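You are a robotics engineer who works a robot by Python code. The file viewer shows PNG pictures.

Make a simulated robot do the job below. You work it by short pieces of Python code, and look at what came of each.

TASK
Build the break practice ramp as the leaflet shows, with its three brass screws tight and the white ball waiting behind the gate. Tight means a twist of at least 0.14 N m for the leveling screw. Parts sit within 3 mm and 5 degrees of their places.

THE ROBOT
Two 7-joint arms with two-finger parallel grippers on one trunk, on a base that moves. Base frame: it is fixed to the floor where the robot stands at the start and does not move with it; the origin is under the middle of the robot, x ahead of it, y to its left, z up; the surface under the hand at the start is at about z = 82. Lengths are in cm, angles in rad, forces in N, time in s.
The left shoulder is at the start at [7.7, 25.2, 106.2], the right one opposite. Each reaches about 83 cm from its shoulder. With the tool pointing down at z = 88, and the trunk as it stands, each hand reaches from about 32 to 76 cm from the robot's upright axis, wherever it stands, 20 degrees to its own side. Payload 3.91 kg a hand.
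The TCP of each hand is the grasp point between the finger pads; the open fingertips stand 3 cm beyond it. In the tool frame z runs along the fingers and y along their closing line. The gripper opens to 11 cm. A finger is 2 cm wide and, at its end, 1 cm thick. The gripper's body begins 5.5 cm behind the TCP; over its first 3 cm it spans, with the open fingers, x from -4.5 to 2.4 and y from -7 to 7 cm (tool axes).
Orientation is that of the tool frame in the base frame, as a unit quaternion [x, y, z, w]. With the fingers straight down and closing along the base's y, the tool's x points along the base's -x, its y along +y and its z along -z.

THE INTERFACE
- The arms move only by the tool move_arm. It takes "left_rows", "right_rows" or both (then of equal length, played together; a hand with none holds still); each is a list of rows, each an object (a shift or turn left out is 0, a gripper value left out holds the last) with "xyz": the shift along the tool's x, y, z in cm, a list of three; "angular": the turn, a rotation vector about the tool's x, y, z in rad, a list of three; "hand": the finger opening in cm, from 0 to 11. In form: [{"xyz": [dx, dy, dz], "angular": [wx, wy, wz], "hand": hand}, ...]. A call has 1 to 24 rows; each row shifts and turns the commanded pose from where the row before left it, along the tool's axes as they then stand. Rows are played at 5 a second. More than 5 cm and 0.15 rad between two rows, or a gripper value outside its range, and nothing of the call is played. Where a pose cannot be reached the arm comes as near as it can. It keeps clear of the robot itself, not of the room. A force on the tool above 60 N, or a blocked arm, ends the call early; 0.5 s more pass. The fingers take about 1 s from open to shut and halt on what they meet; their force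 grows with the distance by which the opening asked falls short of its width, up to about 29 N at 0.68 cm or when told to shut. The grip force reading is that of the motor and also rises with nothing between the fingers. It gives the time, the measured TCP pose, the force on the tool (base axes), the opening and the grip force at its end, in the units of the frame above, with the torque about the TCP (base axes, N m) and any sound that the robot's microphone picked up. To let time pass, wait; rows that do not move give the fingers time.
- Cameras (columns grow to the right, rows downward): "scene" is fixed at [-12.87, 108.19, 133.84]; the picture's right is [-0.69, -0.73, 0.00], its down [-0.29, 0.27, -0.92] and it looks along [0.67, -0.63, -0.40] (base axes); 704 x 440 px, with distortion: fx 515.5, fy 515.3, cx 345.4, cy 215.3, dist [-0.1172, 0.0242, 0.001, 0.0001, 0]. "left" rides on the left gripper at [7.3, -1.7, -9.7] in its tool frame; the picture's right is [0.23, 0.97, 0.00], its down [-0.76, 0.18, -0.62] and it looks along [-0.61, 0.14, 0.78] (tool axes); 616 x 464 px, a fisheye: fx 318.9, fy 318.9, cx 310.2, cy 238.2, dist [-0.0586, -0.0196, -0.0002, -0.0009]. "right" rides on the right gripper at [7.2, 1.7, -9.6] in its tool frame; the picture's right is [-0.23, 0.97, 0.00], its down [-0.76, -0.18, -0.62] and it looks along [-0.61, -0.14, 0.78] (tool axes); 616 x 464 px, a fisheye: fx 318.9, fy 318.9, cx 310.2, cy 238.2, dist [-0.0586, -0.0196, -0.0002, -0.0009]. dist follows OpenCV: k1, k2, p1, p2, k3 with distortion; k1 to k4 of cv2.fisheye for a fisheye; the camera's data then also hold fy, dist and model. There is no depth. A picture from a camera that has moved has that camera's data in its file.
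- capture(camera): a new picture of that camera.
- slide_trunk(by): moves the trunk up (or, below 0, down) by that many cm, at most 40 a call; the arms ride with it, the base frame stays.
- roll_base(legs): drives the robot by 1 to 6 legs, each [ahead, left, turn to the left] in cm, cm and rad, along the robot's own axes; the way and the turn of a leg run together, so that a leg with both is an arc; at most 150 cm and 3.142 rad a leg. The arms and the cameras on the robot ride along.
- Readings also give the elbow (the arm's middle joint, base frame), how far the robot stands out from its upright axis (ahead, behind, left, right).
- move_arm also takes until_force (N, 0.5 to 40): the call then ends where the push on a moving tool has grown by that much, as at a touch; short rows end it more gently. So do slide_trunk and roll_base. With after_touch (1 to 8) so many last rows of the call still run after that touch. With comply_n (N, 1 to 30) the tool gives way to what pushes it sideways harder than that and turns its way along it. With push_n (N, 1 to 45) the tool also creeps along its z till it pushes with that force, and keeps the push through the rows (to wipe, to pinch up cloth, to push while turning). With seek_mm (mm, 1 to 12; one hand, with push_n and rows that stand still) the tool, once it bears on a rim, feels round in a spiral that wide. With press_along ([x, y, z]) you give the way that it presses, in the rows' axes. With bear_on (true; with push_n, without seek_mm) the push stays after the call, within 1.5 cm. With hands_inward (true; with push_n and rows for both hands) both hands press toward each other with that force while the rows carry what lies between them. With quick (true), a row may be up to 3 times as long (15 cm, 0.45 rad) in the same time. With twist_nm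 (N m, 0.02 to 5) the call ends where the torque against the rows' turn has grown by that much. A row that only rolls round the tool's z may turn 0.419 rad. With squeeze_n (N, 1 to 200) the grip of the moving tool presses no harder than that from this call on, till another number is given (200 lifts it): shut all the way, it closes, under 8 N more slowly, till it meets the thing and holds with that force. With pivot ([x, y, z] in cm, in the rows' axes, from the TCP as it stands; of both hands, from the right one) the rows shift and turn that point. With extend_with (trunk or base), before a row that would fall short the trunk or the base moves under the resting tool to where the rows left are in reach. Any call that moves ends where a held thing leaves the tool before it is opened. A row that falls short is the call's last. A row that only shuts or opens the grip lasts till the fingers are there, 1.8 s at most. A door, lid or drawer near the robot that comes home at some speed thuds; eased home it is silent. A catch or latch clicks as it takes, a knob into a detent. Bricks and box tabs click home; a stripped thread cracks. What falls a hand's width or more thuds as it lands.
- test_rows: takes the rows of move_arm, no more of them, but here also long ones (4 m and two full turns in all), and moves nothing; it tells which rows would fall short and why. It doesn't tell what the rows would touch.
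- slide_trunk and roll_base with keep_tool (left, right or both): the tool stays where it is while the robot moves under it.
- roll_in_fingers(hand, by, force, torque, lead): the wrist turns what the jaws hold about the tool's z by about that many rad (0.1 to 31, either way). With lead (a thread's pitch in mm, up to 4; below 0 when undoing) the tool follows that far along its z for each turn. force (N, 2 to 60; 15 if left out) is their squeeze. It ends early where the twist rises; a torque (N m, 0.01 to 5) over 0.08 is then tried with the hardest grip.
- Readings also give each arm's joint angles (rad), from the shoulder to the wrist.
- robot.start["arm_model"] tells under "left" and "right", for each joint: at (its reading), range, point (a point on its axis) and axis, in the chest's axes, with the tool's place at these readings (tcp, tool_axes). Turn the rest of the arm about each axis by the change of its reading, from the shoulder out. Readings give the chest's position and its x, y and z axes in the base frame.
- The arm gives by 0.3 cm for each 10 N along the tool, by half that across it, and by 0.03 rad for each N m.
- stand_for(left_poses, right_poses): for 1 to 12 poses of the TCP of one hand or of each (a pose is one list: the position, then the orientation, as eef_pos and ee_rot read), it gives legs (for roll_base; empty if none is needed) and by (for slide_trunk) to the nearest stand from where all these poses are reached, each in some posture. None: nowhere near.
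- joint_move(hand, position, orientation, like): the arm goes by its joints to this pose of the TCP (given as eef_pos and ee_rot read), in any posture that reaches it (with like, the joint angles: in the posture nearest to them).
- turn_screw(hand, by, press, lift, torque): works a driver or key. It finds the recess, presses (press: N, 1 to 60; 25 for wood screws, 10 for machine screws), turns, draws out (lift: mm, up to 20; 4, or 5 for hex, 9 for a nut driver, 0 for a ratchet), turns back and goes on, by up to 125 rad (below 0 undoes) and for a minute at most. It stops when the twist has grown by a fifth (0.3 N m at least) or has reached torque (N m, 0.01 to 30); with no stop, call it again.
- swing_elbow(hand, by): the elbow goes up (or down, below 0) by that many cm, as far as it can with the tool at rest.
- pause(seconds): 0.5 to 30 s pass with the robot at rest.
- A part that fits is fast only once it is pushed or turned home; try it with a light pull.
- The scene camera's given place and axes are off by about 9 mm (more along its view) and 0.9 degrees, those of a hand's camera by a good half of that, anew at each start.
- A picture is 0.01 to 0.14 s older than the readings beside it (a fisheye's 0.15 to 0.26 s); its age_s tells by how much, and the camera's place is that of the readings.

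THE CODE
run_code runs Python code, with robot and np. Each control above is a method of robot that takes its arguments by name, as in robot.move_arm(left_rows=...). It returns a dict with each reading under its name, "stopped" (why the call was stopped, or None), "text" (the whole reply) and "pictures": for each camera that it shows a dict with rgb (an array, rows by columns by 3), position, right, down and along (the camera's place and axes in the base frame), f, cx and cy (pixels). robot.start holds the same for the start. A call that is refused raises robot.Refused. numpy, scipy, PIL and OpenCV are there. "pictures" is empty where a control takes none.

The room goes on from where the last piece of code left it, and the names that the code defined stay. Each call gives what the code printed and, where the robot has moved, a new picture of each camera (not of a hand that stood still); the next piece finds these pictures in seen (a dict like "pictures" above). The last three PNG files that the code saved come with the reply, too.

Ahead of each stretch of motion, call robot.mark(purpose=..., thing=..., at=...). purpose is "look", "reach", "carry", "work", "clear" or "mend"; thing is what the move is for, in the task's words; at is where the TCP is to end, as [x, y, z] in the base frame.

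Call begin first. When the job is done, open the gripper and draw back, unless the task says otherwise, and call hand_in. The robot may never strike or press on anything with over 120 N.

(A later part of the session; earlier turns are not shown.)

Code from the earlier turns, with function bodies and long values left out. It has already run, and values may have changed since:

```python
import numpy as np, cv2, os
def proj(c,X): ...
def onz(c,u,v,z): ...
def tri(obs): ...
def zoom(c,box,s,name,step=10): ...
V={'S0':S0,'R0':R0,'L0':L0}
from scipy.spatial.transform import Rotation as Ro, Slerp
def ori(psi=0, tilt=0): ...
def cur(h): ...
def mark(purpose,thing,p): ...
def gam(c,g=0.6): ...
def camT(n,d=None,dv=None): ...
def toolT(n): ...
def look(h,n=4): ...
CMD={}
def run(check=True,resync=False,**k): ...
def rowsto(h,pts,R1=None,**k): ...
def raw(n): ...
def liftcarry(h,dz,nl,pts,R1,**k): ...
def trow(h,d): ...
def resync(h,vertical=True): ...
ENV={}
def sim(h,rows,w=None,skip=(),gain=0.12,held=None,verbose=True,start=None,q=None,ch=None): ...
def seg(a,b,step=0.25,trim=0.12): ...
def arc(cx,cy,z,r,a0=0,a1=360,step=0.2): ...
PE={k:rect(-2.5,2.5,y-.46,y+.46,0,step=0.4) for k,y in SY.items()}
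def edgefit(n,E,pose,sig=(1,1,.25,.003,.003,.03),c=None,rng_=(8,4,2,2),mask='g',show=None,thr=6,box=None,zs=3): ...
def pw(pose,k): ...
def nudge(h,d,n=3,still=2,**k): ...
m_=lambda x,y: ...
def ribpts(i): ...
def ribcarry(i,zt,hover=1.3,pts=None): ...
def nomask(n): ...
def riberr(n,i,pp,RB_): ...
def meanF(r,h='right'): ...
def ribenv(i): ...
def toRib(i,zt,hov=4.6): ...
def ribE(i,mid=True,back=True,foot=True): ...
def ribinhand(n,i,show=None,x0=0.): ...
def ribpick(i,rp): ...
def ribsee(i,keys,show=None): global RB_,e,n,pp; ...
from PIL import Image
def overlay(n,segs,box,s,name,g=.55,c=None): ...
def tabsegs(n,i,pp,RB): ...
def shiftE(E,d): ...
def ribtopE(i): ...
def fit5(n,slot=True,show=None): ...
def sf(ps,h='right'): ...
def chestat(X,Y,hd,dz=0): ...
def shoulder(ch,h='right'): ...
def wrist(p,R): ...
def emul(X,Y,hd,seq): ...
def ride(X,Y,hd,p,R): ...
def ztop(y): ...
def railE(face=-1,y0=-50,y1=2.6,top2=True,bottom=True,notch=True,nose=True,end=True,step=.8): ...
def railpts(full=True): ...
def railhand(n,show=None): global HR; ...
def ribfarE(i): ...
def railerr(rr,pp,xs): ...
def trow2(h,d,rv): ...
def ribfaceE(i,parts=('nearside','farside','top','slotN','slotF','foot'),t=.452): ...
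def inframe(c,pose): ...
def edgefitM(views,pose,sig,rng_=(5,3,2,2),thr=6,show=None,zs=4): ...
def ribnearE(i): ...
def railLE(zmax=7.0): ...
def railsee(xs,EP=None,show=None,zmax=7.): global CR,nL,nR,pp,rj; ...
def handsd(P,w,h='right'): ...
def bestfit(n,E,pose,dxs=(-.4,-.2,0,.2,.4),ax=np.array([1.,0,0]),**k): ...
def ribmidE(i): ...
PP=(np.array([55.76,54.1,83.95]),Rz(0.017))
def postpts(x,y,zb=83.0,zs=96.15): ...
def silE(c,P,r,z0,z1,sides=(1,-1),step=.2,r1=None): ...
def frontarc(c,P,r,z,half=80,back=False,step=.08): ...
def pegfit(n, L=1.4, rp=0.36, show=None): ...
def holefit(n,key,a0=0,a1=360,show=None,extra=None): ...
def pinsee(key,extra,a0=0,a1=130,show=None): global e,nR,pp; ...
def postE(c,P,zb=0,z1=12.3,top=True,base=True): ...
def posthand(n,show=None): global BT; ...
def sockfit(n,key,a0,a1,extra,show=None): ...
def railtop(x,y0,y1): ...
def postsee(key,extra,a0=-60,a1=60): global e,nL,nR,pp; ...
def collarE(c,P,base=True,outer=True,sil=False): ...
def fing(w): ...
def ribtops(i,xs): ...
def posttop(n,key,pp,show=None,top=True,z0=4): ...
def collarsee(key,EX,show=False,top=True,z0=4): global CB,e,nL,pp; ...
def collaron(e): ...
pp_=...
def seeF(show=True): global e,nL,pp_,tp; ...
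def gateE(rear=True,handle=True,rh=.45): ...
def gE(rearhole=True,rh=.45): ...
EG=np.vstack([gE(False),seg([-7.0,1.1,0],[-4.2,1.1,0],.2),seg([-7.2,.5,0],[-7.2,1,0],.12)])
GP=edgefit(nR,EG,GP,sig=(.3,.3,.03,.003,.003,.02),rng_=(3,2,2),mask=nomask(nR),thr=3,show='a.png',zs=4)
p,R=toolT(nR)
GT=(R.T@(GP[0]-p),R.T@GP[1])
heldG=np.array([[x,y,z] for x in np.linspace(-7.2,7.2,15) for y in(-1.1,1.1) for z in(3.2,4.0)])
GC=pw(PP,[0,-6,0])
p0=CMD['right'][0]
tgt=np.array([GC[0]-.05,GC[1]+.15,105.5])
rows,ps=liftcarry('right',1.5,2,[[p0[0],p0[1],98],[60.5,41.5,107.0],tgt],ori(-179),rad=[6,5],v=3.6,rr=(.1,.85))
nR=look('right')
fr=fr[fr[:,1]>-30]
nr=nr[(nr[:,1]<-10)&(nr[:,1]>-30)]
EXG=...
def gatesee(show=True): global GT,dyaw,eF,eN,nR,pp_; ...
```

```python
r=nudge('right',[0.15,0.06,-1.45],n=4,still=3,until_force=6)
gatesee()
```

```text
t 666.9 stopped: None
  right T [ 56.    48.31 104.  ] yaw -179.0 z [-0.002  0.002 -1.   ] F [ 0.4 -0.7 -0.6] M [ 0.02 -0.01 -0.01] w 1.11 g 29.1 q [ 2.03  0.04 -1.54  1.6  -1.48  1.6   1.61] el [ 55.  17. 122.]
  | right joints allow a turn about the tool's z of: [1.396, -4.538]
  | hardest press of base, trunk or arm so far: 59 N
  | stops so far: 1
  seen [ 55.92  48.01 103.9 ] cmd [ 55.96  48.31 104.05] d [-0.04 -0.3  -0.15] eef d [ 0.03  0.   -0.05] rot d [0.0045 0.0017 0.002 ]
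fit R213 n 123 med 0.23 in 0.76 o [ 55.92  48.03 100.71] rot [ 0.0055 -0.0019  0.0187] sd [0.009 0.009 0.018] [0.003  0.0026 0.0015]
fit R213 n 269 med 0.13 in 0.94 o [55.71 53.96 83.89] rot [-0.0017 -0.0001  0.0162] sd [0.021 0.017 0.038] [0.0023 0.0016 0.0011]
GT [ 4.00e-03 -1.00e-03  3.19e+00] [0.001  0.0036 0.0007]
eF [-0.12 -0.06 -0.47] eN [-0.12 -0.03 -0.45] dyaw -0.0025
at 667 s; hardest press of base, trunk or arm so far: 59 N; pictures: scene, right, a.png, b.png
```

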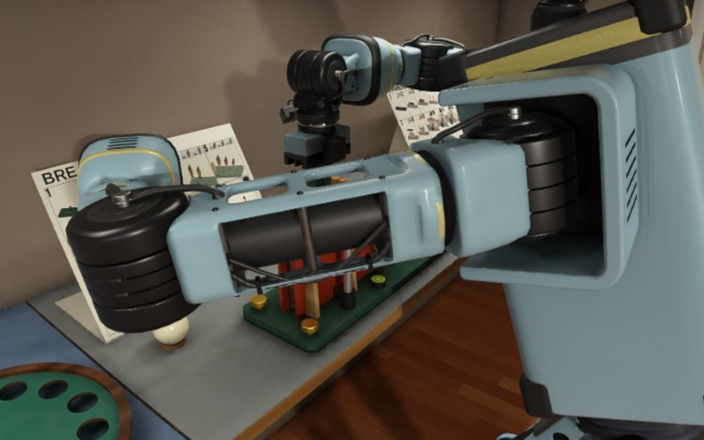

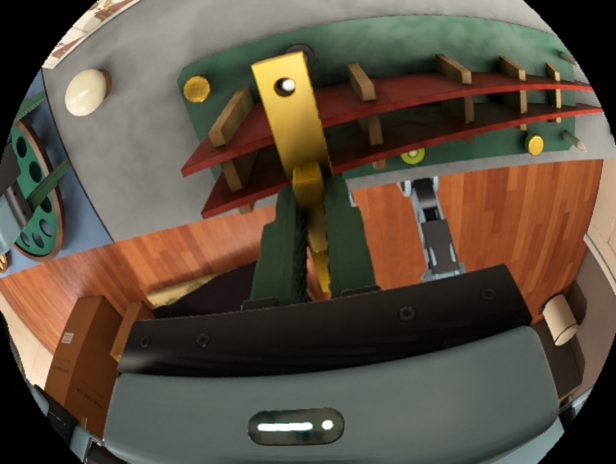

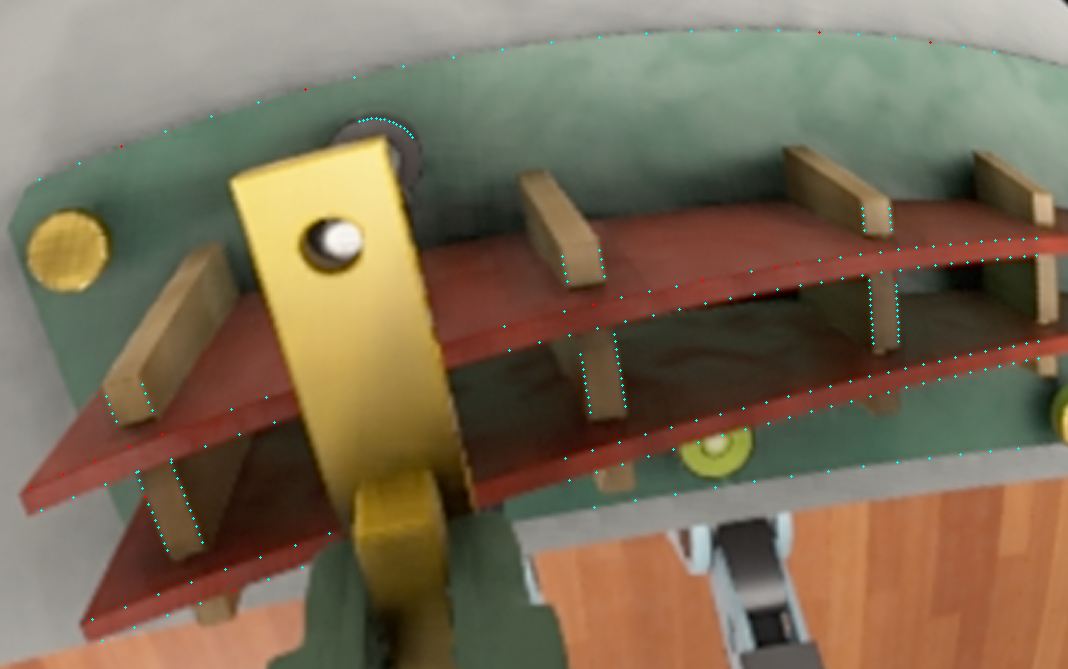

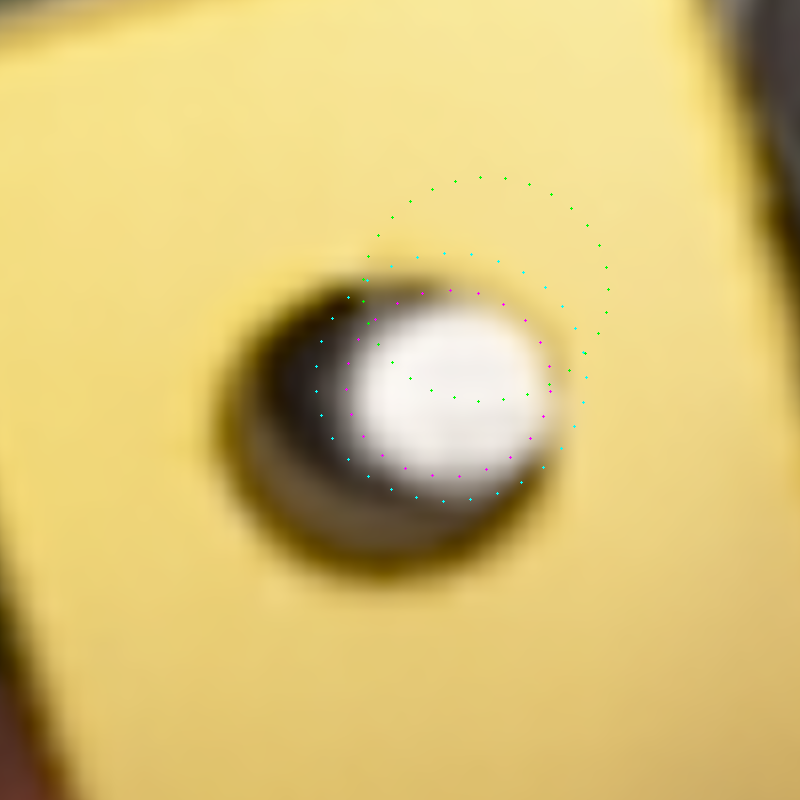

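```python
r=nudge('right',[-0.12,-0.05,-0.2],n=2,still=3,until_force=5)
gatesee()
```

```text
t 668.1 stopped: None
  right T [ 55.87  48.11 103.59] yaw -179.0 z [-0.002  0.002 -1.   ] F [ 0.6  0.2 -0.5] M [-0.02  0.    0.01] w 1.11 g 29.3 q [ 2.02  0.05 -1.54  1.61 -1.49  1.6   1.61] el [ 55.  17. 121.]
  | right joints allow a turn about the tool's z of: [1.396, -4.538]
  | hardest press of base, trunk or arm so far: 59 N
  | stops so far: 1
  seen [ 55.76  48.01 103.52] cmd [ 55.84  48.26 103.85] d [-0.08 -0.26 -0.33] eef d [ 0.03 -0.15 -0.26] rot d [0.0053 0.003  0.0004]
fit R214 n 123 med 0.26 in 0.77 o [ 55.75  48.03 100.33] rot [ 0.0065 -0.0012  0.0169] sd [0.009 0.009 0.018] [0.003  0.0025 0.0015]
fit R214 n 273 med 0.13 in 0.92 o [55.65 54.07 83.8 ] rot [-0.0017  0.0015  0.0155] sd [0.021 0.017 0.037] [0.0023 0.0017 0.0011]
GT [-1.000e-03 -3.000e-03  3.187e+00] [0.0011 0.0041 0.0009]
eF [ 0.01  0.06 -0.19] eN [ 0.01  0.07 -0.16] dyaw -0.0014
at 668 s; hardest press of base, trunk or arm so far: 59 N; pictures: scene, a.png, b.png
```

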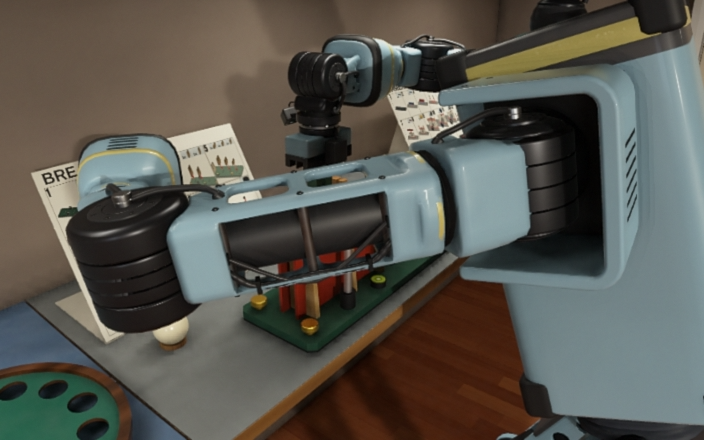

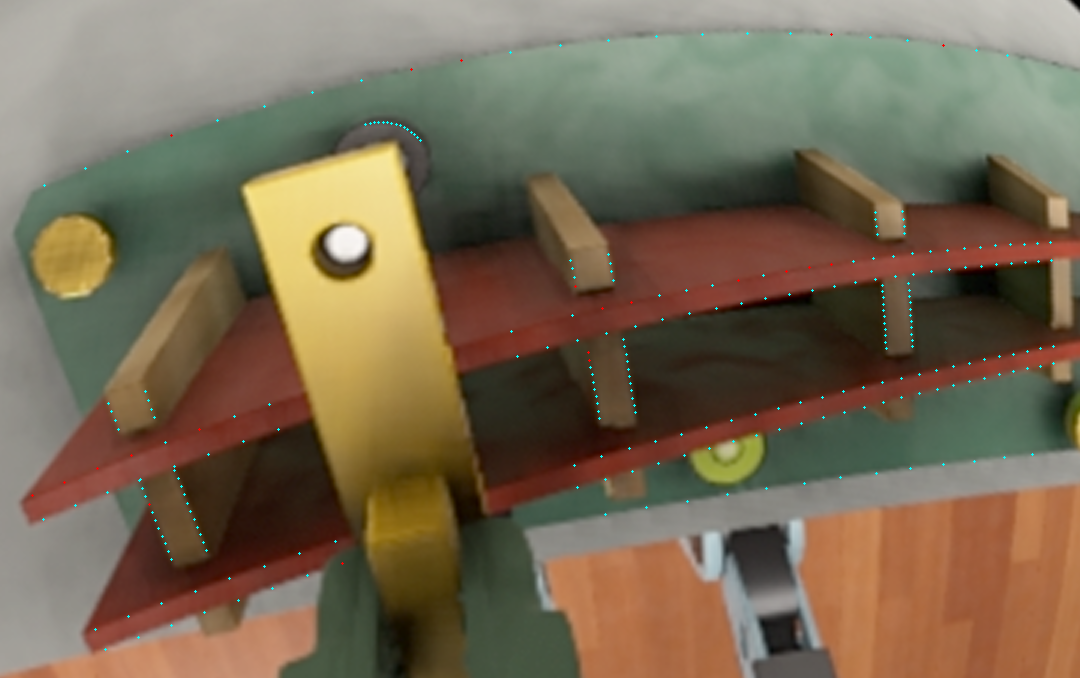

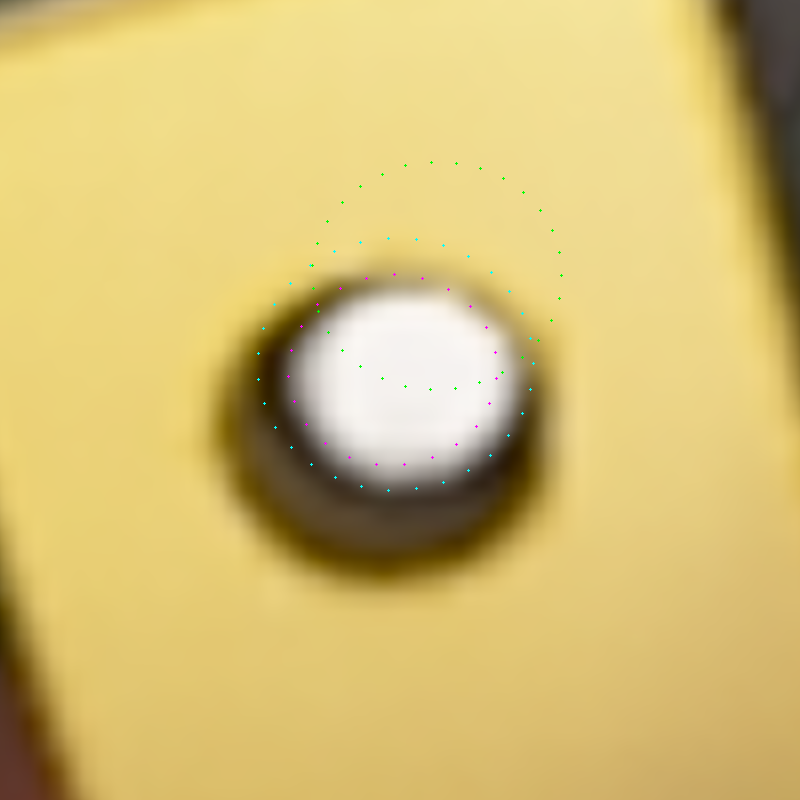

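```python
mark('work','gate',[55.8,48.1,101.6])
z0=cur('right')[0][2]
rows=[trow('right',[0,0.02,-0.1])]+[trow('right',[0,0,-0.14])]*3+[trow('right',[0,0,-0.22])]*9
r=run(right_rows=rows,until_force=4.5,check=False);print('travel',z0-cur('right')[0][2])
gatesee()
```

```text
t 670.9 stopped: stopped in row 11 (right hand): the force on the tool changed by as much as was asked; the commanded pose now lies on the row's line, as far along as the tool got
  right T [ 55.78  48.28 101.97] yaw -179.0 z [ 0.     0.004 -1.   ] F [-0.5 -0.   0.2] M [-0.01  0.01  0.02] w 1.11 g 28.4 q [ 2.    0.04 -1.56  1.61 -1.52  1.58  1.62] el [ 55.  17. 121.]
  | right joints allow a turn about the tool's z of: [1.396, -4.538]
  | hardest press of base, trunk or arm so far: 59 N
  | stops so far: 1
  | stopped in row 11 (right hand): the force on the tool changed by as much as was asked; the commanded pose now lies on the row's line, as far along as the tool got
  seen [ 55.77  48.16 101.85] cmd [ 55.84  48.28 101.35] d [-0.07 -0.12  0.5 ] eef d [-0.06 -0.01  0.62] rot d [0.0038 0.0017 0.0023]
travel 1.6200000000000045
fit R215 n 123 med 0.47 in 0.67 o [55.82 48.16 98.67] rot [ 0.0053 -0.0029  0.0194] sd [0.012 0.009 0.019] [0.003  0.0027 0.0016]
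fit R215 n 272 med 0.13 in 0.94 o [55.66 54.09 83.76] rot [-0.0022  0.001   0.0166] sd [0.02  0.015 0.032] [0.002  0.0016 0.0011]
GT [0.055 0.008 3.174] [0.0014 0.0046 0.0003]
eF [-0.05 -0.07  1.42] eN [-0.05 -0.03  1.47] dyaw -0.0028
at 671 s; hardest press of base, trunk or arm so far: 59 N; pictures: scene, right, a.png, b.png
```

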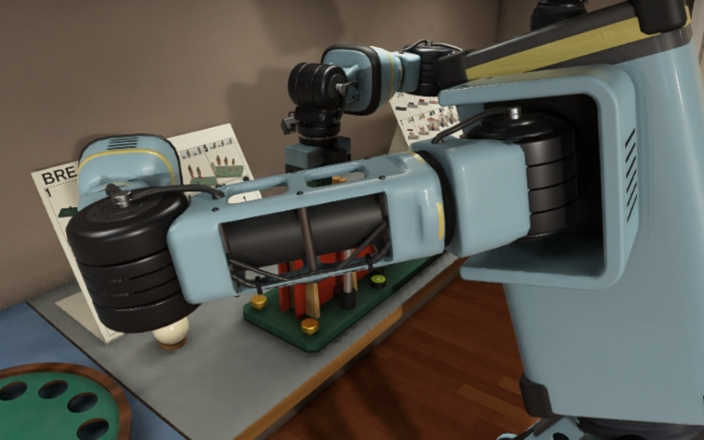

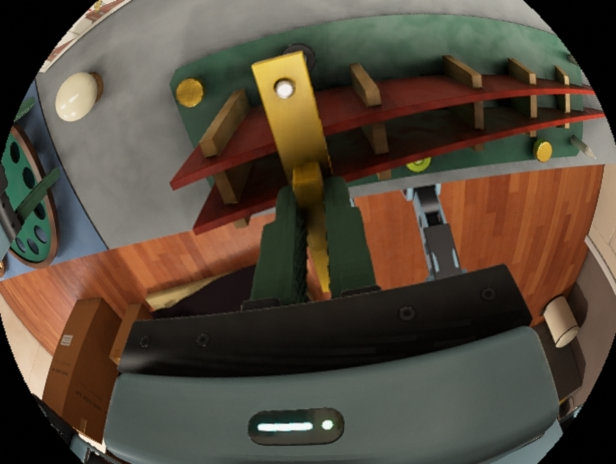

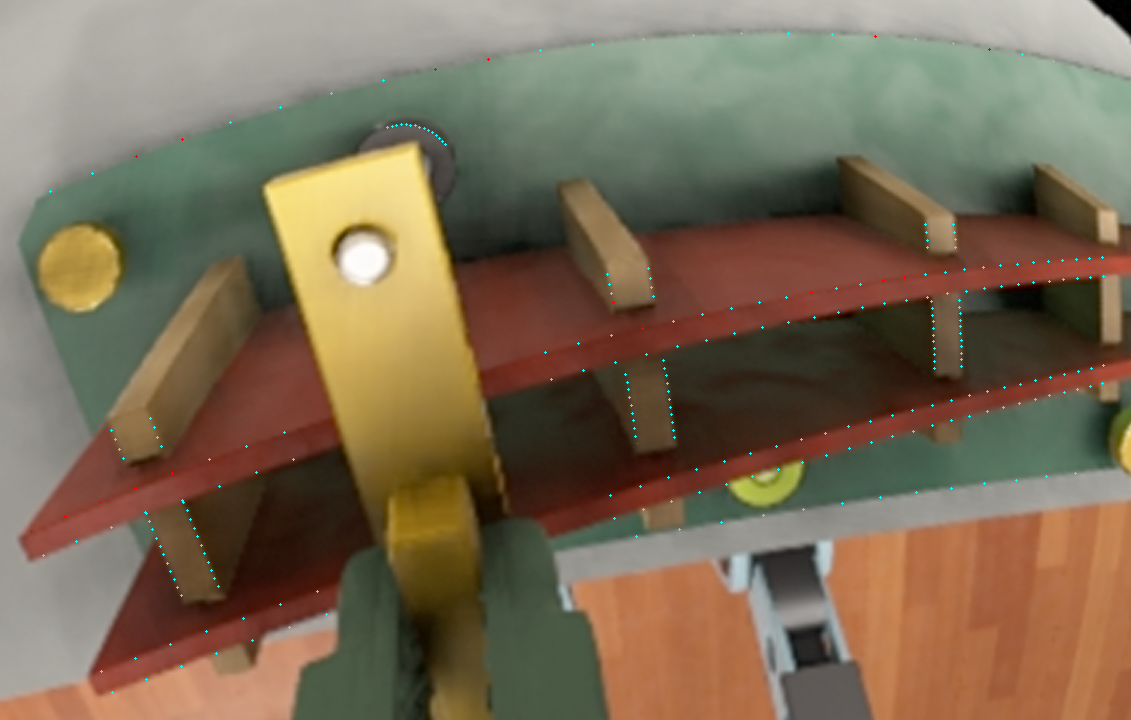

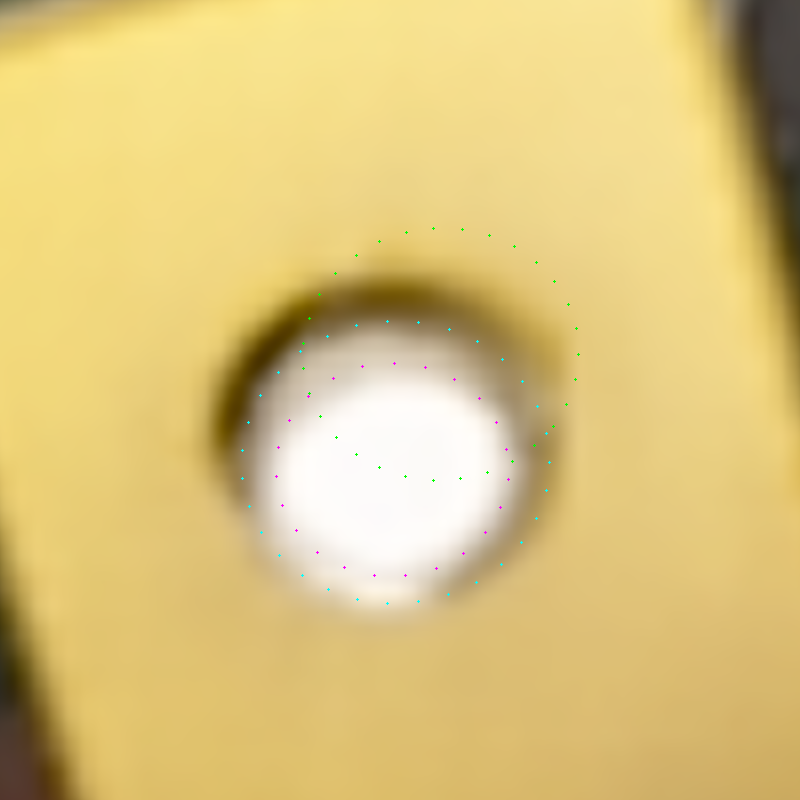

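```python
z1=cur('right')[0][2]
r=run(right_rows=[trow('right',[0,0,-0.18])]*3+[{}]*3,check=False);print('travel',z1-cur('right')[0][2])
EG2=np.vstack([gE(False)[:-len(arc(5.8,0,0,.45,0,360,.06))],seg([-7.0,1.1,0],[-4.2,1.1,0],.2),seg([-7.2,.5,0],[-7.2,1,0],.12)]);EG=EG2
gatesee()
```

```text
t 672.2 stopped: None
  right T [ 55.83  48.27 101.96] yaw -179.0 z [ 0.     0.004 -1.   ] F [-0.9 -0.3 10.7] M [-0.06  0.04  0.02] w 1.11 g 29.0 q [ 2.    0.04 -1.56  1.61 -1.52  1.57  1.61] el [ 55.  17. 121.]
  | right joints allow a turn about the tool's z of: [1.396, -4.538]
  | hardest press of base, trunk or arm so far: 59 N
  | stops so far: 1
  seen [ 55.82  48.15 101.84] cmd [ 55.77  48.22 101.37] d [ 0.04 -0.06  0.47] eef d [0.05 0.05 0.59] rot d [0.0055 0.0017 0.0017]
travel 0.010000000000005116
fit R216 n 76 med 0.26 in 0.86 o [55.91 48.16 98.68] rot [ 0.0073 -0.0032  0.0185] sd [0.011 0.009 0.019] [0.003  0.0028 0.0016]
fit R216 n 273 med 0.13 in 0.95 o [55.68 54.1  83.76] rot [-0.0024  0.0008  0.0164] sd [0.019 0.015 0.032] [0.002  0.0015 0.0011]
GT [0.093 0.01  3.164] [0.0018 0.0048 0.0007]
eF [-0.12 -0.05  1.42] eN [-0.12 -0.02  1.47] dyaw -0.0020
at 672 s; hardest press of base, trunk or arm so far: 59 N; pictures: scene, a.png, b.png
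```

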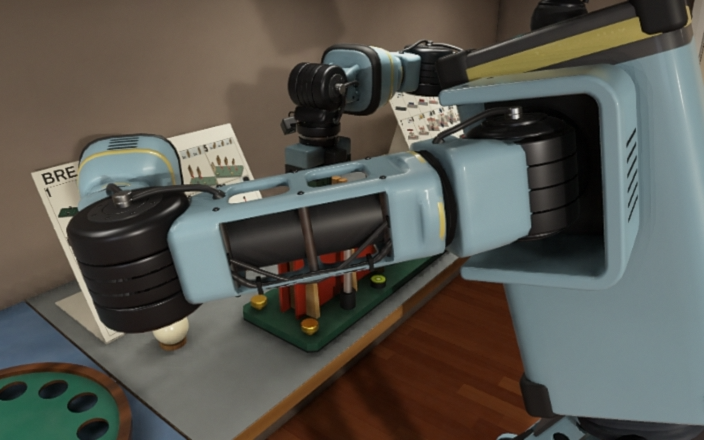

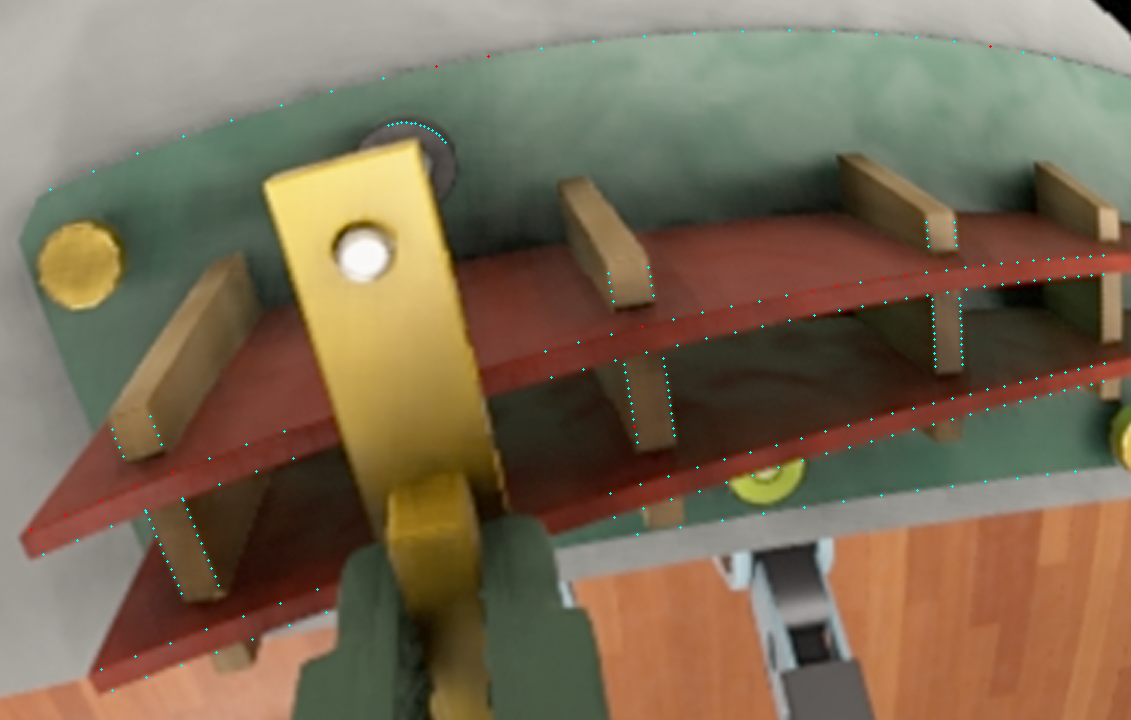

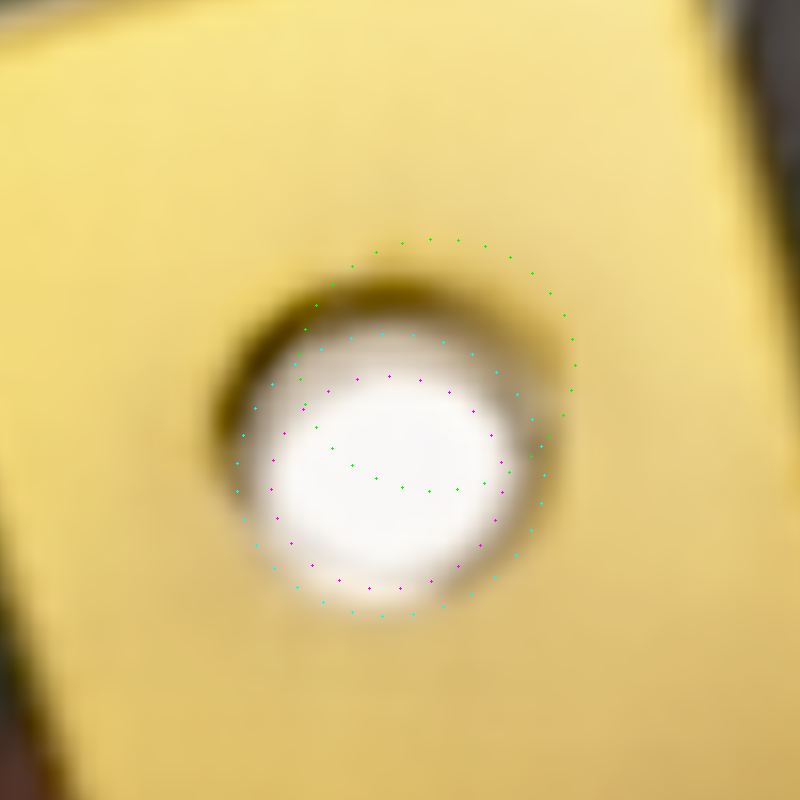

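```python
def ballE(c,B,r,a0=0,a1=360,step=.15):
    d=np.array(B)-c['position'];L=np.linalg.norm(d);d/=L;u=c['right']-d*(c['right']@d);u/=np.linalg.norm(u);v=np.cross(d,u)
    a=np.radians(np.arange(a0,a1,np.degrees(step/r)));rr=r*np.sqrt(1-(r/L)**2)
    P=-d*r*r/L+rr*(np.outer(np.cos(a),u)+np.outer(np.sin(a),v));return np.c_[P,-np.outer(np.sin(a),u)+np.outer(np.cos(a),v)]
nL=look('left');c=raw(nL);p,R=toolT(nL)
B=onz(c,326,165,85.95);print(B)
for rb in (2.8,2.86,2.9):
    b=B
    for it in range(2):b=edgefit(nL,ballE(c,b,rb),(b,np.eye(3)),sig=(1,1,1,1e-4,1e-4,1e-4),rng_=(6,3,2,2),mask=nomask(nL),thr=3,show='a.png',zs=6)[0]
    print(rb,b.round(2),'scene px',proj(camT('S_now'),b).round(1))
print(tri([(camT('S_now'),170,325.5),(camT(nL),*proj(c,b)[0])]))
print(p,cur('left')[0],CMD['left'][0])
```

```text
[66.93616503 72.64659212 85.95      ]
fit L217 n 118 med 0.13 in 1.00 o [67.09 72.34 85.3 ] rot [-0. -0. -0.] sd [0.01  0.018 0.037] [0.0001 0.0001 0.0001]
fit L217 n 118 med 0.12 in 1.00 o [67.09 72.34 85.3 ] rot [-0. -0. -0.] sd [0.01  0.018 0.037] [0.0001 0.0001 0.0001]
2.8 [67.09 72.34 85.3 ] scene px [[170.1 325. ]]
fit L217 n 120 med 0.12 in 1.00 o [67.17 72.16 84.89] rot [-0. -0. -0.] sd [0.01  0.018 0.037] [0.0001 0.0001 0.0001]
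fit L217 n 120 med 0.12 in 1.00 o [67.17 72.16 84.89] rot [-0. -0. -0.] sd [0.01  0.018 0.037] [0.0001 0.0001 0.0001]
2.86 [67.17 72.16 84.89] scene px [[171.2 326.4]]
fit L217 n 122 med 0.12 in 1.00 o [67.21 72.04 84.62] rot [-0. -0. -0.] sd [0.01  0.018 0.037] [0.0001 0.0001 0.0001]
fit L217 n 122 med 0.12 in 1.00 o [67.22 72.03 84.61] rot [-0.  0.  0.] sd [0.01  0.018 0.037] [0.0001 0.0001 0.0001]
2.9 [67.22 72.03 84.61] scene px [[171.9 327.4]]
(array([67.11126248, 72.33823375, 85.22115813]), [array([ 0.2, -0.1]), array([ 0.2, -0.4])])
[65.36594758 73.79007478 94.09320347] [65.4438035  73.77716844 94.31      ] [65.8 73.8 94.5]
at 672 s; hardest press of base, trunk or arm so far: 59 N; pictures: a.png
```

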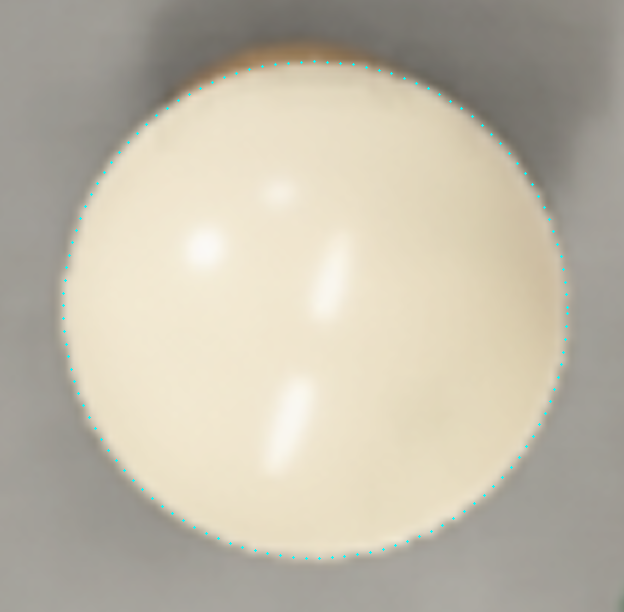

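```python
mark('clear','gate',[58,26,109])
r=run(right_rows=[trow('right',[0,0,0.45]),{'hand':3.4}],check=False)
B0=np.array([67.1,72.3,85.15])
resync('left');p0=CMD['right'][0]
rowsR=rowsto('right',[[p0[0],p0[1],108],[58,26,110]],None,rad=3,v=3.4)
pl=CMD['left'][0]
rowsL=rowsto('left',[[B0[0],B0[1],91.5],[B0[0],B0[1],86.45]],ori(-89),rad=2.5,n=len(rowsR))
sim('right',rowsR,gain=0,skip=('gate',));sim('left',rowsL,gain=0)
print(robot.test_rows(left_rows=rowsL,right_rows=rowsR)['text'])
```

```text
t 673.1 stopped: None
  right T [ 55.86  48.23 101.79] yaw -179.0 z [ 0.     0.002 -1.   ] F [-0.3 -0.5  0.5] M [0. 0. 0.] w 3.38 g 0.0 q [ 2.    0.04 -1.57  1.61 -1.52  1.58  1.62] el [ 55.  17. 121.]
  | right joints allow a turn about the tool's z of: [1.396, -4.538]
  | hardest press of base, trunk or arm so far: 59 N
  | stops so far: 1
  seen [ 55.79  48.12 101.88] cmd [ 55.77  48.22 101.82] d [ 0.02 -0.1   0.06] eef d [ 0.09  0.01 -0.03] rot d [0.0014 0.0015 0.0015]
11 rows; clear [(4.1, 'rampF', 0), (4.1, 'rampN', 0), (4.4, 'postN', 0), (4.8, 'postF', 0), (5.2, 'R1', 0), (7.4, 'R2', 0)] q [ 2.09  0.69 -1.42  2.   -1.36  1.74  1.39] elbow end [ 50.  -3. 123.] min z 121.0
11 rows; clear [(0.3, 'ball', 3), (3.5, 'leaf', 10), (10.2, 'screws', 10), (10.7, 'arm-ball', 10), (12.3, 'rampF', 6), (12.9, 'arm-leaf', 10)] q [ 1.62  0.8  -1.47  1.47  1.36 -1.41 -0.95] elbow end [ 41.  87. 111.] min z 111.0
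every row is in reach
at 673 s; hardest press of base, trunk or arm so far: 59 N; pictures: scene, right
```

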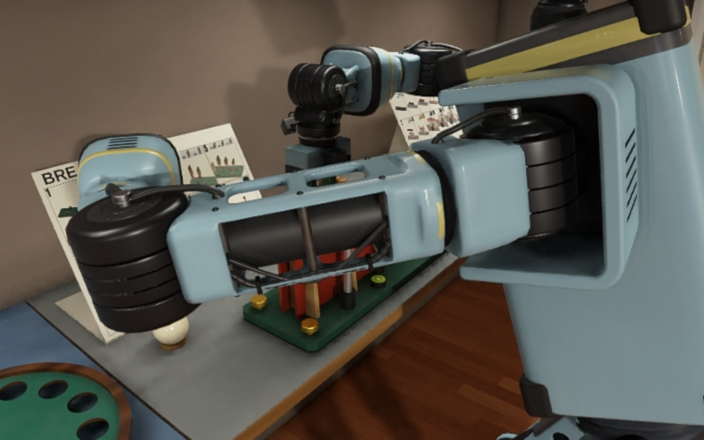

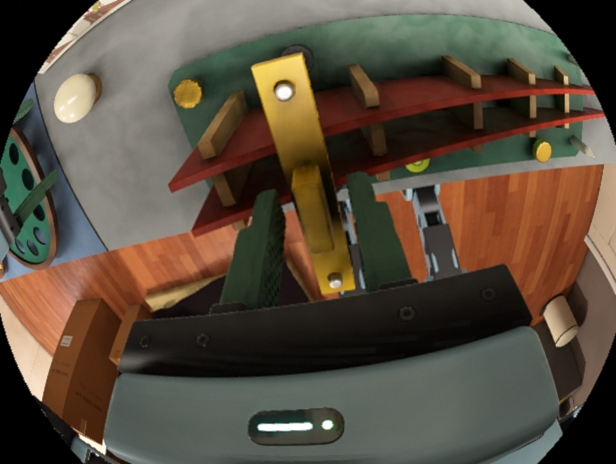

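```python
sph=np.array([[np.cos(a)*np.sin(b),np.sin(a)*np.sin(b),np.cos(b)] for a in np.linspace(0,6.28,24) for b in np.linspace(0,3.14,13)])
ENV['ball']=B0+2.86*sph
ENV['gate']=np.array([pw(PP,[x,y-6,z]) for x in np.linspace(-7.2,7.2,25) for y in(-1.1,0,1.1) for z in(13.85,14.65)]+[pw(PP,[x,y-6,z]) for x in np.linspace(-2,2,9) for y in(-.55,.55) for z in(15.3,16,16.7)])
sim('left',rowsL,gain=0);sim('right',rowsR,gain=0)
mark('reach','white ball',B0+[0,0,1.3])
r=run(left_rows=rowsL+[{},{}],right_rows=rowsR+[{},{}],check=False)
nL=look('left');c=raw(nL);p,R=toolT(nL)
for rb in (2.81,2.86):
    b=B0
    for it in range(2):b=edgefit(nL,ballE(c,b,rb),(b,np.eye(3)),sig=(1,1,1,1e-4,1e-4,1e-4),rng_=(6,3,2,2),mask=nomask(nL),thr=3,show='a.png',zs=5)[0]
    print(rb,b.round(2),'in tool',(R.T@(b-p)).round(2))
```

```text
11 rows; clear [(1.1, 'ball', 7), (3.5, 'leaf', 10), (10.2, 'screws', 10), (11.4, 'arm-ball', 10), (12.3, 'rampF', 6), (12.9, 'arm-leaf', 10)] q [ 1.62  0.8  -1.47  1.47  1.36 -1.41 -0.95] elbow end [ 41.  87. 111.] min z 111.0
11 rows; clear [(1.0, 'gate', 0), (4.1, 'rampF', 0), (4.1, 'rampN', 0), (4.4, 'postN', 0), (4.8, 'postF', 0), (5.2, 'R1', 0)] q [ 2.09  0.69 -1.42  2.   -1.36  1.74  1.39] elbow end [ 50.  -3. 123.] min z 121.0
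t 675.9 stopped: None
  left T [67.12 72.18 86.73] yaw -89.0 z [-0.002 -0.001 -1.   ] F [-0.6  0.8  0.3] M [-0.02  0.01  0.02] w 7.96 g 0.0 q [ 1.61  0.8  -1.45  1.48  1.35 -1.43 -0.95] el [ 40.  87. 111.]
  right T [ 58.11  25.94 109.93] yaw -179.0 z [ 0.     0.002 -1.   ] F [-0.5  0.4 -0.3] M [ 0.01 -0.02 -0.01] w 3.38 g 0.0 q [ 2.07  0.69 -1.4   2.   -1.37  1.75  1.39] el [ 50.  -3. 123.]
  | left joints allow a turn about the tool's z of: [1.92, -4.014]
  | right joints allow a turn about the tool's z of: [1.571, -4.363]
  | hardest press of base, trunk or arm so far: 59 N
  | stops so far: 1
  seen [67.   72.28 86.55] cmd [67.1  72.3  86.45] d [-0.1  -0.02  0.1 ] eef d [ 0.02 -0.12  0.28] rot d [-0.0019  0.0034  0.0011]
  seen [ 57.99  25.82 110.01] cmd [ 58.  26. 110.] d [-0.01 -0.18  0.01] eef d [ 0.11 -0.06 -0.07] rot d [ 0.0011 -0.      0.0018]
fit L218 n 118 med 0.14 in 0.87 o [67.16 72.28 85.15] rot [-0.  0. -0.] sd [0.006 0.01  0.016] [0.0001 0.0001 0.0001]
fit L218 n 118 med 0.14 in 0.87 o [67.16 72.28 85.15] rot [ 0.  0. -0.] sd [0.006 0.01  0.016] [0.0001 0.0001 0.0001]
2.81 [67.16 72.28 85.15] in tool [0.   0.16 1.4 ]
fit L218 n 120 med 0.13 in 0.88 o [67.19 72.15 84.94] rot [-0.  0. -0.] sd [0.006 0.011 0.016] [0.0001 0.0001 0.0001]
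fit L218 n 120 med 0.13 in 0.88 o [67.19 72.15 84.94] rot [ 0.  0. -0.] sd [0.006 0.011 0.016] [0.0001 0.0001 0.0001]
2.86 [67.19 72.15 84.94] in tool [-0.13  0.19  1.61]
at 676 s; hardest press of base, trunk or arm so far: 59 N; pictures: scene, right, left, a.png
```

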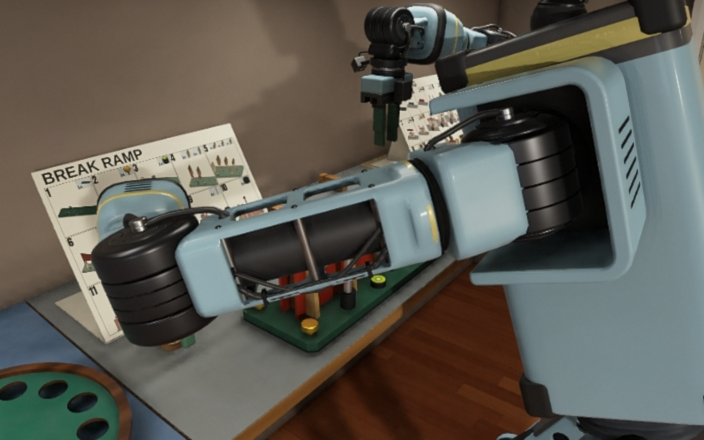

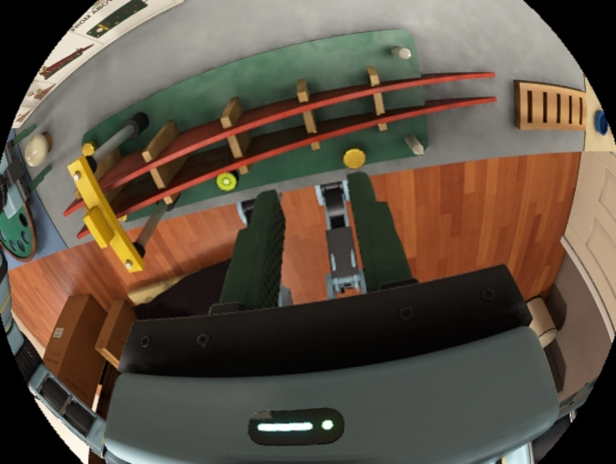

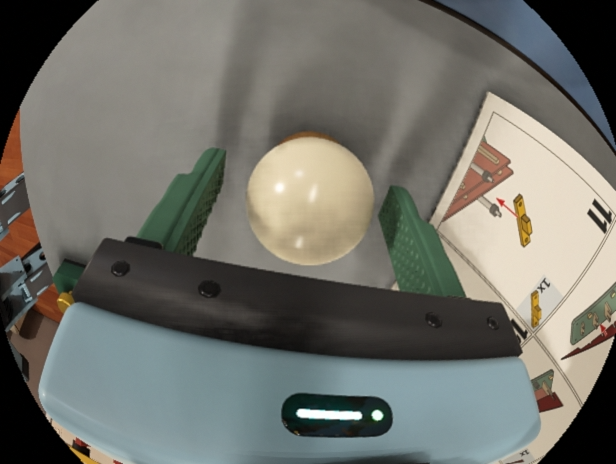

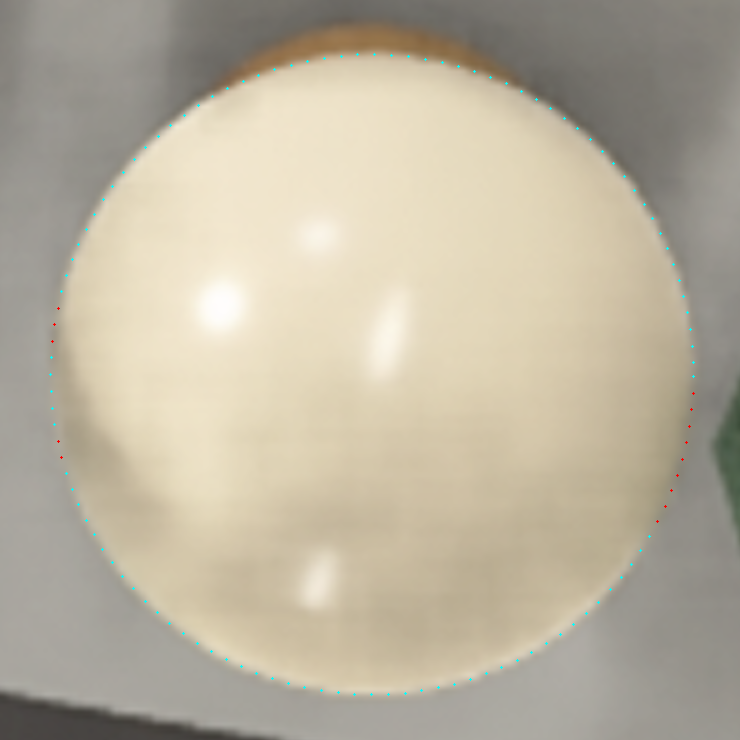

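```python
r=run(left_rows=[{'hand':0}],check=False)
nL=look('left');c=raw(nL);p,R=toolT(nL)
def ballfit(n,b,rb=2.85,show=None,sig=1):
    c=raw(n)
    for it in range(2):
        E=np.vstack([ballE(c,b,rb,35,135),ballE(c,b,rb,215,330)])
        b=edgefit(n,E,(b,np.eye(3)),sig=(sig,sig,sig,1e-4,1e-4,1e-4),rng_=(5,3,2,2),mask=nomask(n),thr=3,show=show,zs=5)[0]
    return b
b=ballfit(nL,b,2.85,'a.png');BT=R.T@(b-p);print(BT)
rb=2.857;h=np.sqrt(rb**2-1.5**2)*np.sqrt(1+.262**2)
yb=-6+1.1+rb;BF=pw(PP,[0,yb,ztop(yb)+h]);print('ball rest',BF,yb)
heldB=BT+2.86*sph
pl=CMD['left'][0]
tg=pw(PP,[0,yb+.9,ztop(yb+.9)+h])+[0,0,BT[2]+2.0]
rows,ps=liftcarry('left',1.5,2,[[pl[0],pl[1],97],[58.5,59,104.5],tg],ori(-89),rad=[6,4],v=3.4)
sim('left',rows,gain=0,held=heldB,skip=('ball',));print(np.array([a for a,b in ps]).round(1));print(robot.test_rows(left_rows=rows)['text'])
```

```text
t 677.2 stopped: None
  left T [67.3  72.33 86.8 ] yaw -89.0 z [ 0.     0.003 -1.   ] F [1.3 0.1 0.2] M [ 0.02 -0.05  0.  ] w 5.6 g 29.0 q [ 1.61  0.8  -1.45  1.47  1.35 -1.43 -0.95] el [ 40.  87. 111.]
  | left joints allow a turn about the tool's z of: [1.92, -4.014]
  | hardest press of base, trunk or arm so far: 59 N
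  | stops so far: 1
  seen [67.09 72.34 86.62] cmd [67.1  72.3  86.45] d [-0.01  0.04  0.17] eef d [0.2  0.03 0.35] rot d [ 0.0014  0.0025 -0.0011]
fit L219 n 73 med 0.12 in 1.00 o [67.1  72.19 85.08] rot [ 0.  0. -0.] sd [0.009 0.012 0.02 ] [0.0001 0.0001 0.0001]
fit L219 n 73 med 0.12 in 1.00 o [67.1  72.19 85.08] rot [-0. -0. -0.] sd [0.009 0.012 0.02 ] [0.0001 0.0001 0.0001]
[-0.15252688  0.00792417  1.5441042 ]
ball rest [55.79472933 52.05729521 98.34835751] -2.043
14 rows; clear [(1.3, 'held-gate', 13), (1.9, 'held-rampF', 11), (2.1, 'held-rampN', 13), (2.6, 'held-R1', 13), (2.8, 'gate', 13), (2.9, 'rampF', 13)] q [ 1.83  0.59 -1.37  2.02  1.55 -1.74 -0.21] elbow end [ 46.  82. 116.] min z 111.0
[[ 67.1  72.3  88.8]
 [ 67.1  72.3  90.8]
 [ 66.9  72.   93.9]
 [ 66.1  70.7  96.9]
 [ 64.7  68.6  99. ]
 [ 63.1  66.1 100.5]
 [ 61.5  63.6 101.9]
 [ 59.8  61.  103.3]
 [ 58.2  58.2 103.7]
 [ 56.9  55.4 103.1]
 [ 56.1  53.7 102.4]
 [ 55.8  53.  102.1]]
every row is in reach
at 677 s; hardest press of base, trunk or arm so far: 59 N; pictures: scene, left, a.png
```

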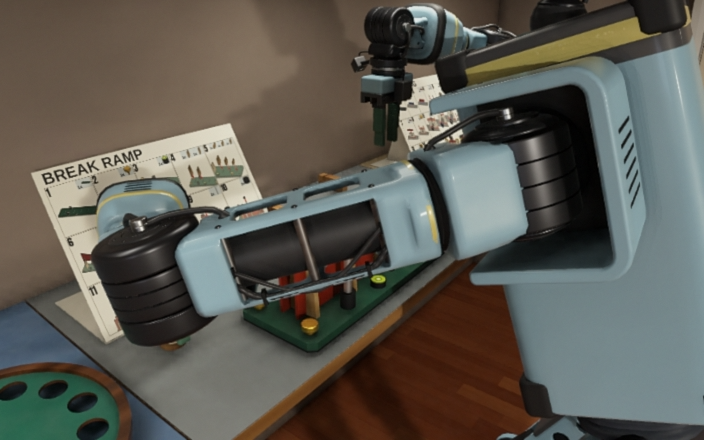

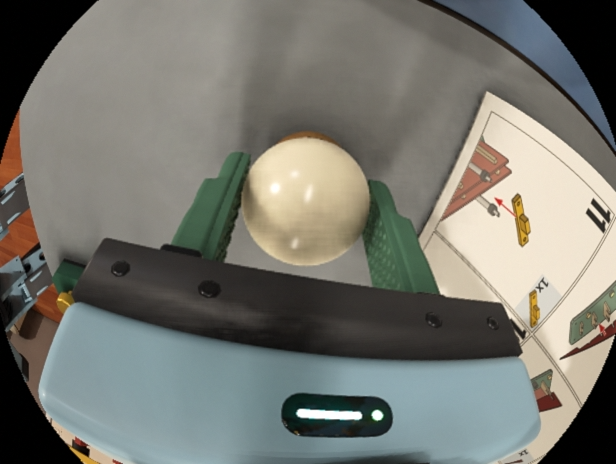

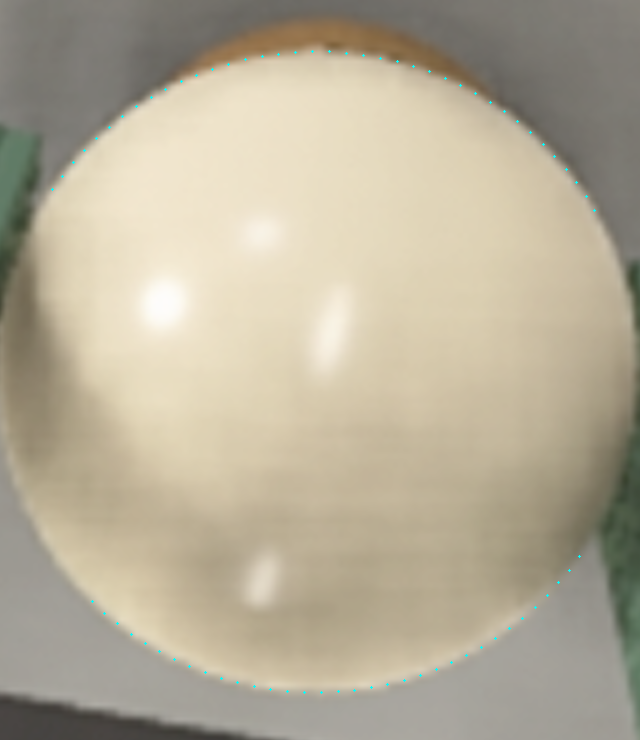

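```python
tg=pw(PP,[0,yb+1.1,ztop(yb+1.1)+h])+[0.1,0,BT[2]+1.8]
rows,ps=liftcarry('left',1.5,2,[[pl[0],pl[1],98],[58.2,58.5,105.5],tg],ori(-89),rad=[6,3.5],v=3.2)
sim('left',rows,gain=0,held=heldB,skip=('ball',))
mark('carry','white ball',BF+[0,0.15,BT[2]])
r=run(left_rows=rows+[{},{},{}])
nL=look('left');Image.fromarray(zoom(gam(V[nL],.6),(150,20,470,320),3,None,20)).save('a.png')
nR=look('right');Image.fromarray(zoom(gam(V[nR],.6),(0,110,180,300),5,None,20)).save('b.png')
```

```text
15 rows; clear [(1.4, 'held-gate', 14), (1.8, 'held-rampF', 13), (1.9, 'held-rampN', 14), (2.4, 'held-R1', 14), (2.7, 'rampF', 14), (2.7, 'rampN', 14)] q [ 1.83  0.59 -1.37  2.01  1.55 -1.73 -0.22] elbow end [ 46.  82. 116.] min z 111.0
t 680.9 stopped: None
  left T [ 55.77  53.33 102.13] yaw -89.0 z [ 0.  0. -1.] F [-0.6  0.3 -1.6] M [-0.02 -0.01 -0.02] w 5.6 g 29.6 q [ 1.84  0.6  -1.39  2.02  1.56 -1.72 -0.22] el [ 46.  82. 117.]
  | left joints allow a turn about the tool's z of: [2.793, -3.142]
  | hardest press of base, trunk or arm so far: 59 N
  | stops so far: 1
  seen [ 55.67  53.11 102.16] cmd [ 55.88  53.16 101.98] d [-0.2  -0.05  0.18] eef d [-0.11  0.18  0.15] rot d [-0.0023  0.0028 -0.0001]
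at 681 s; hardest press of base, trunk or arm so far: 59 N; pictures: scene, left, a.png, b.png
```

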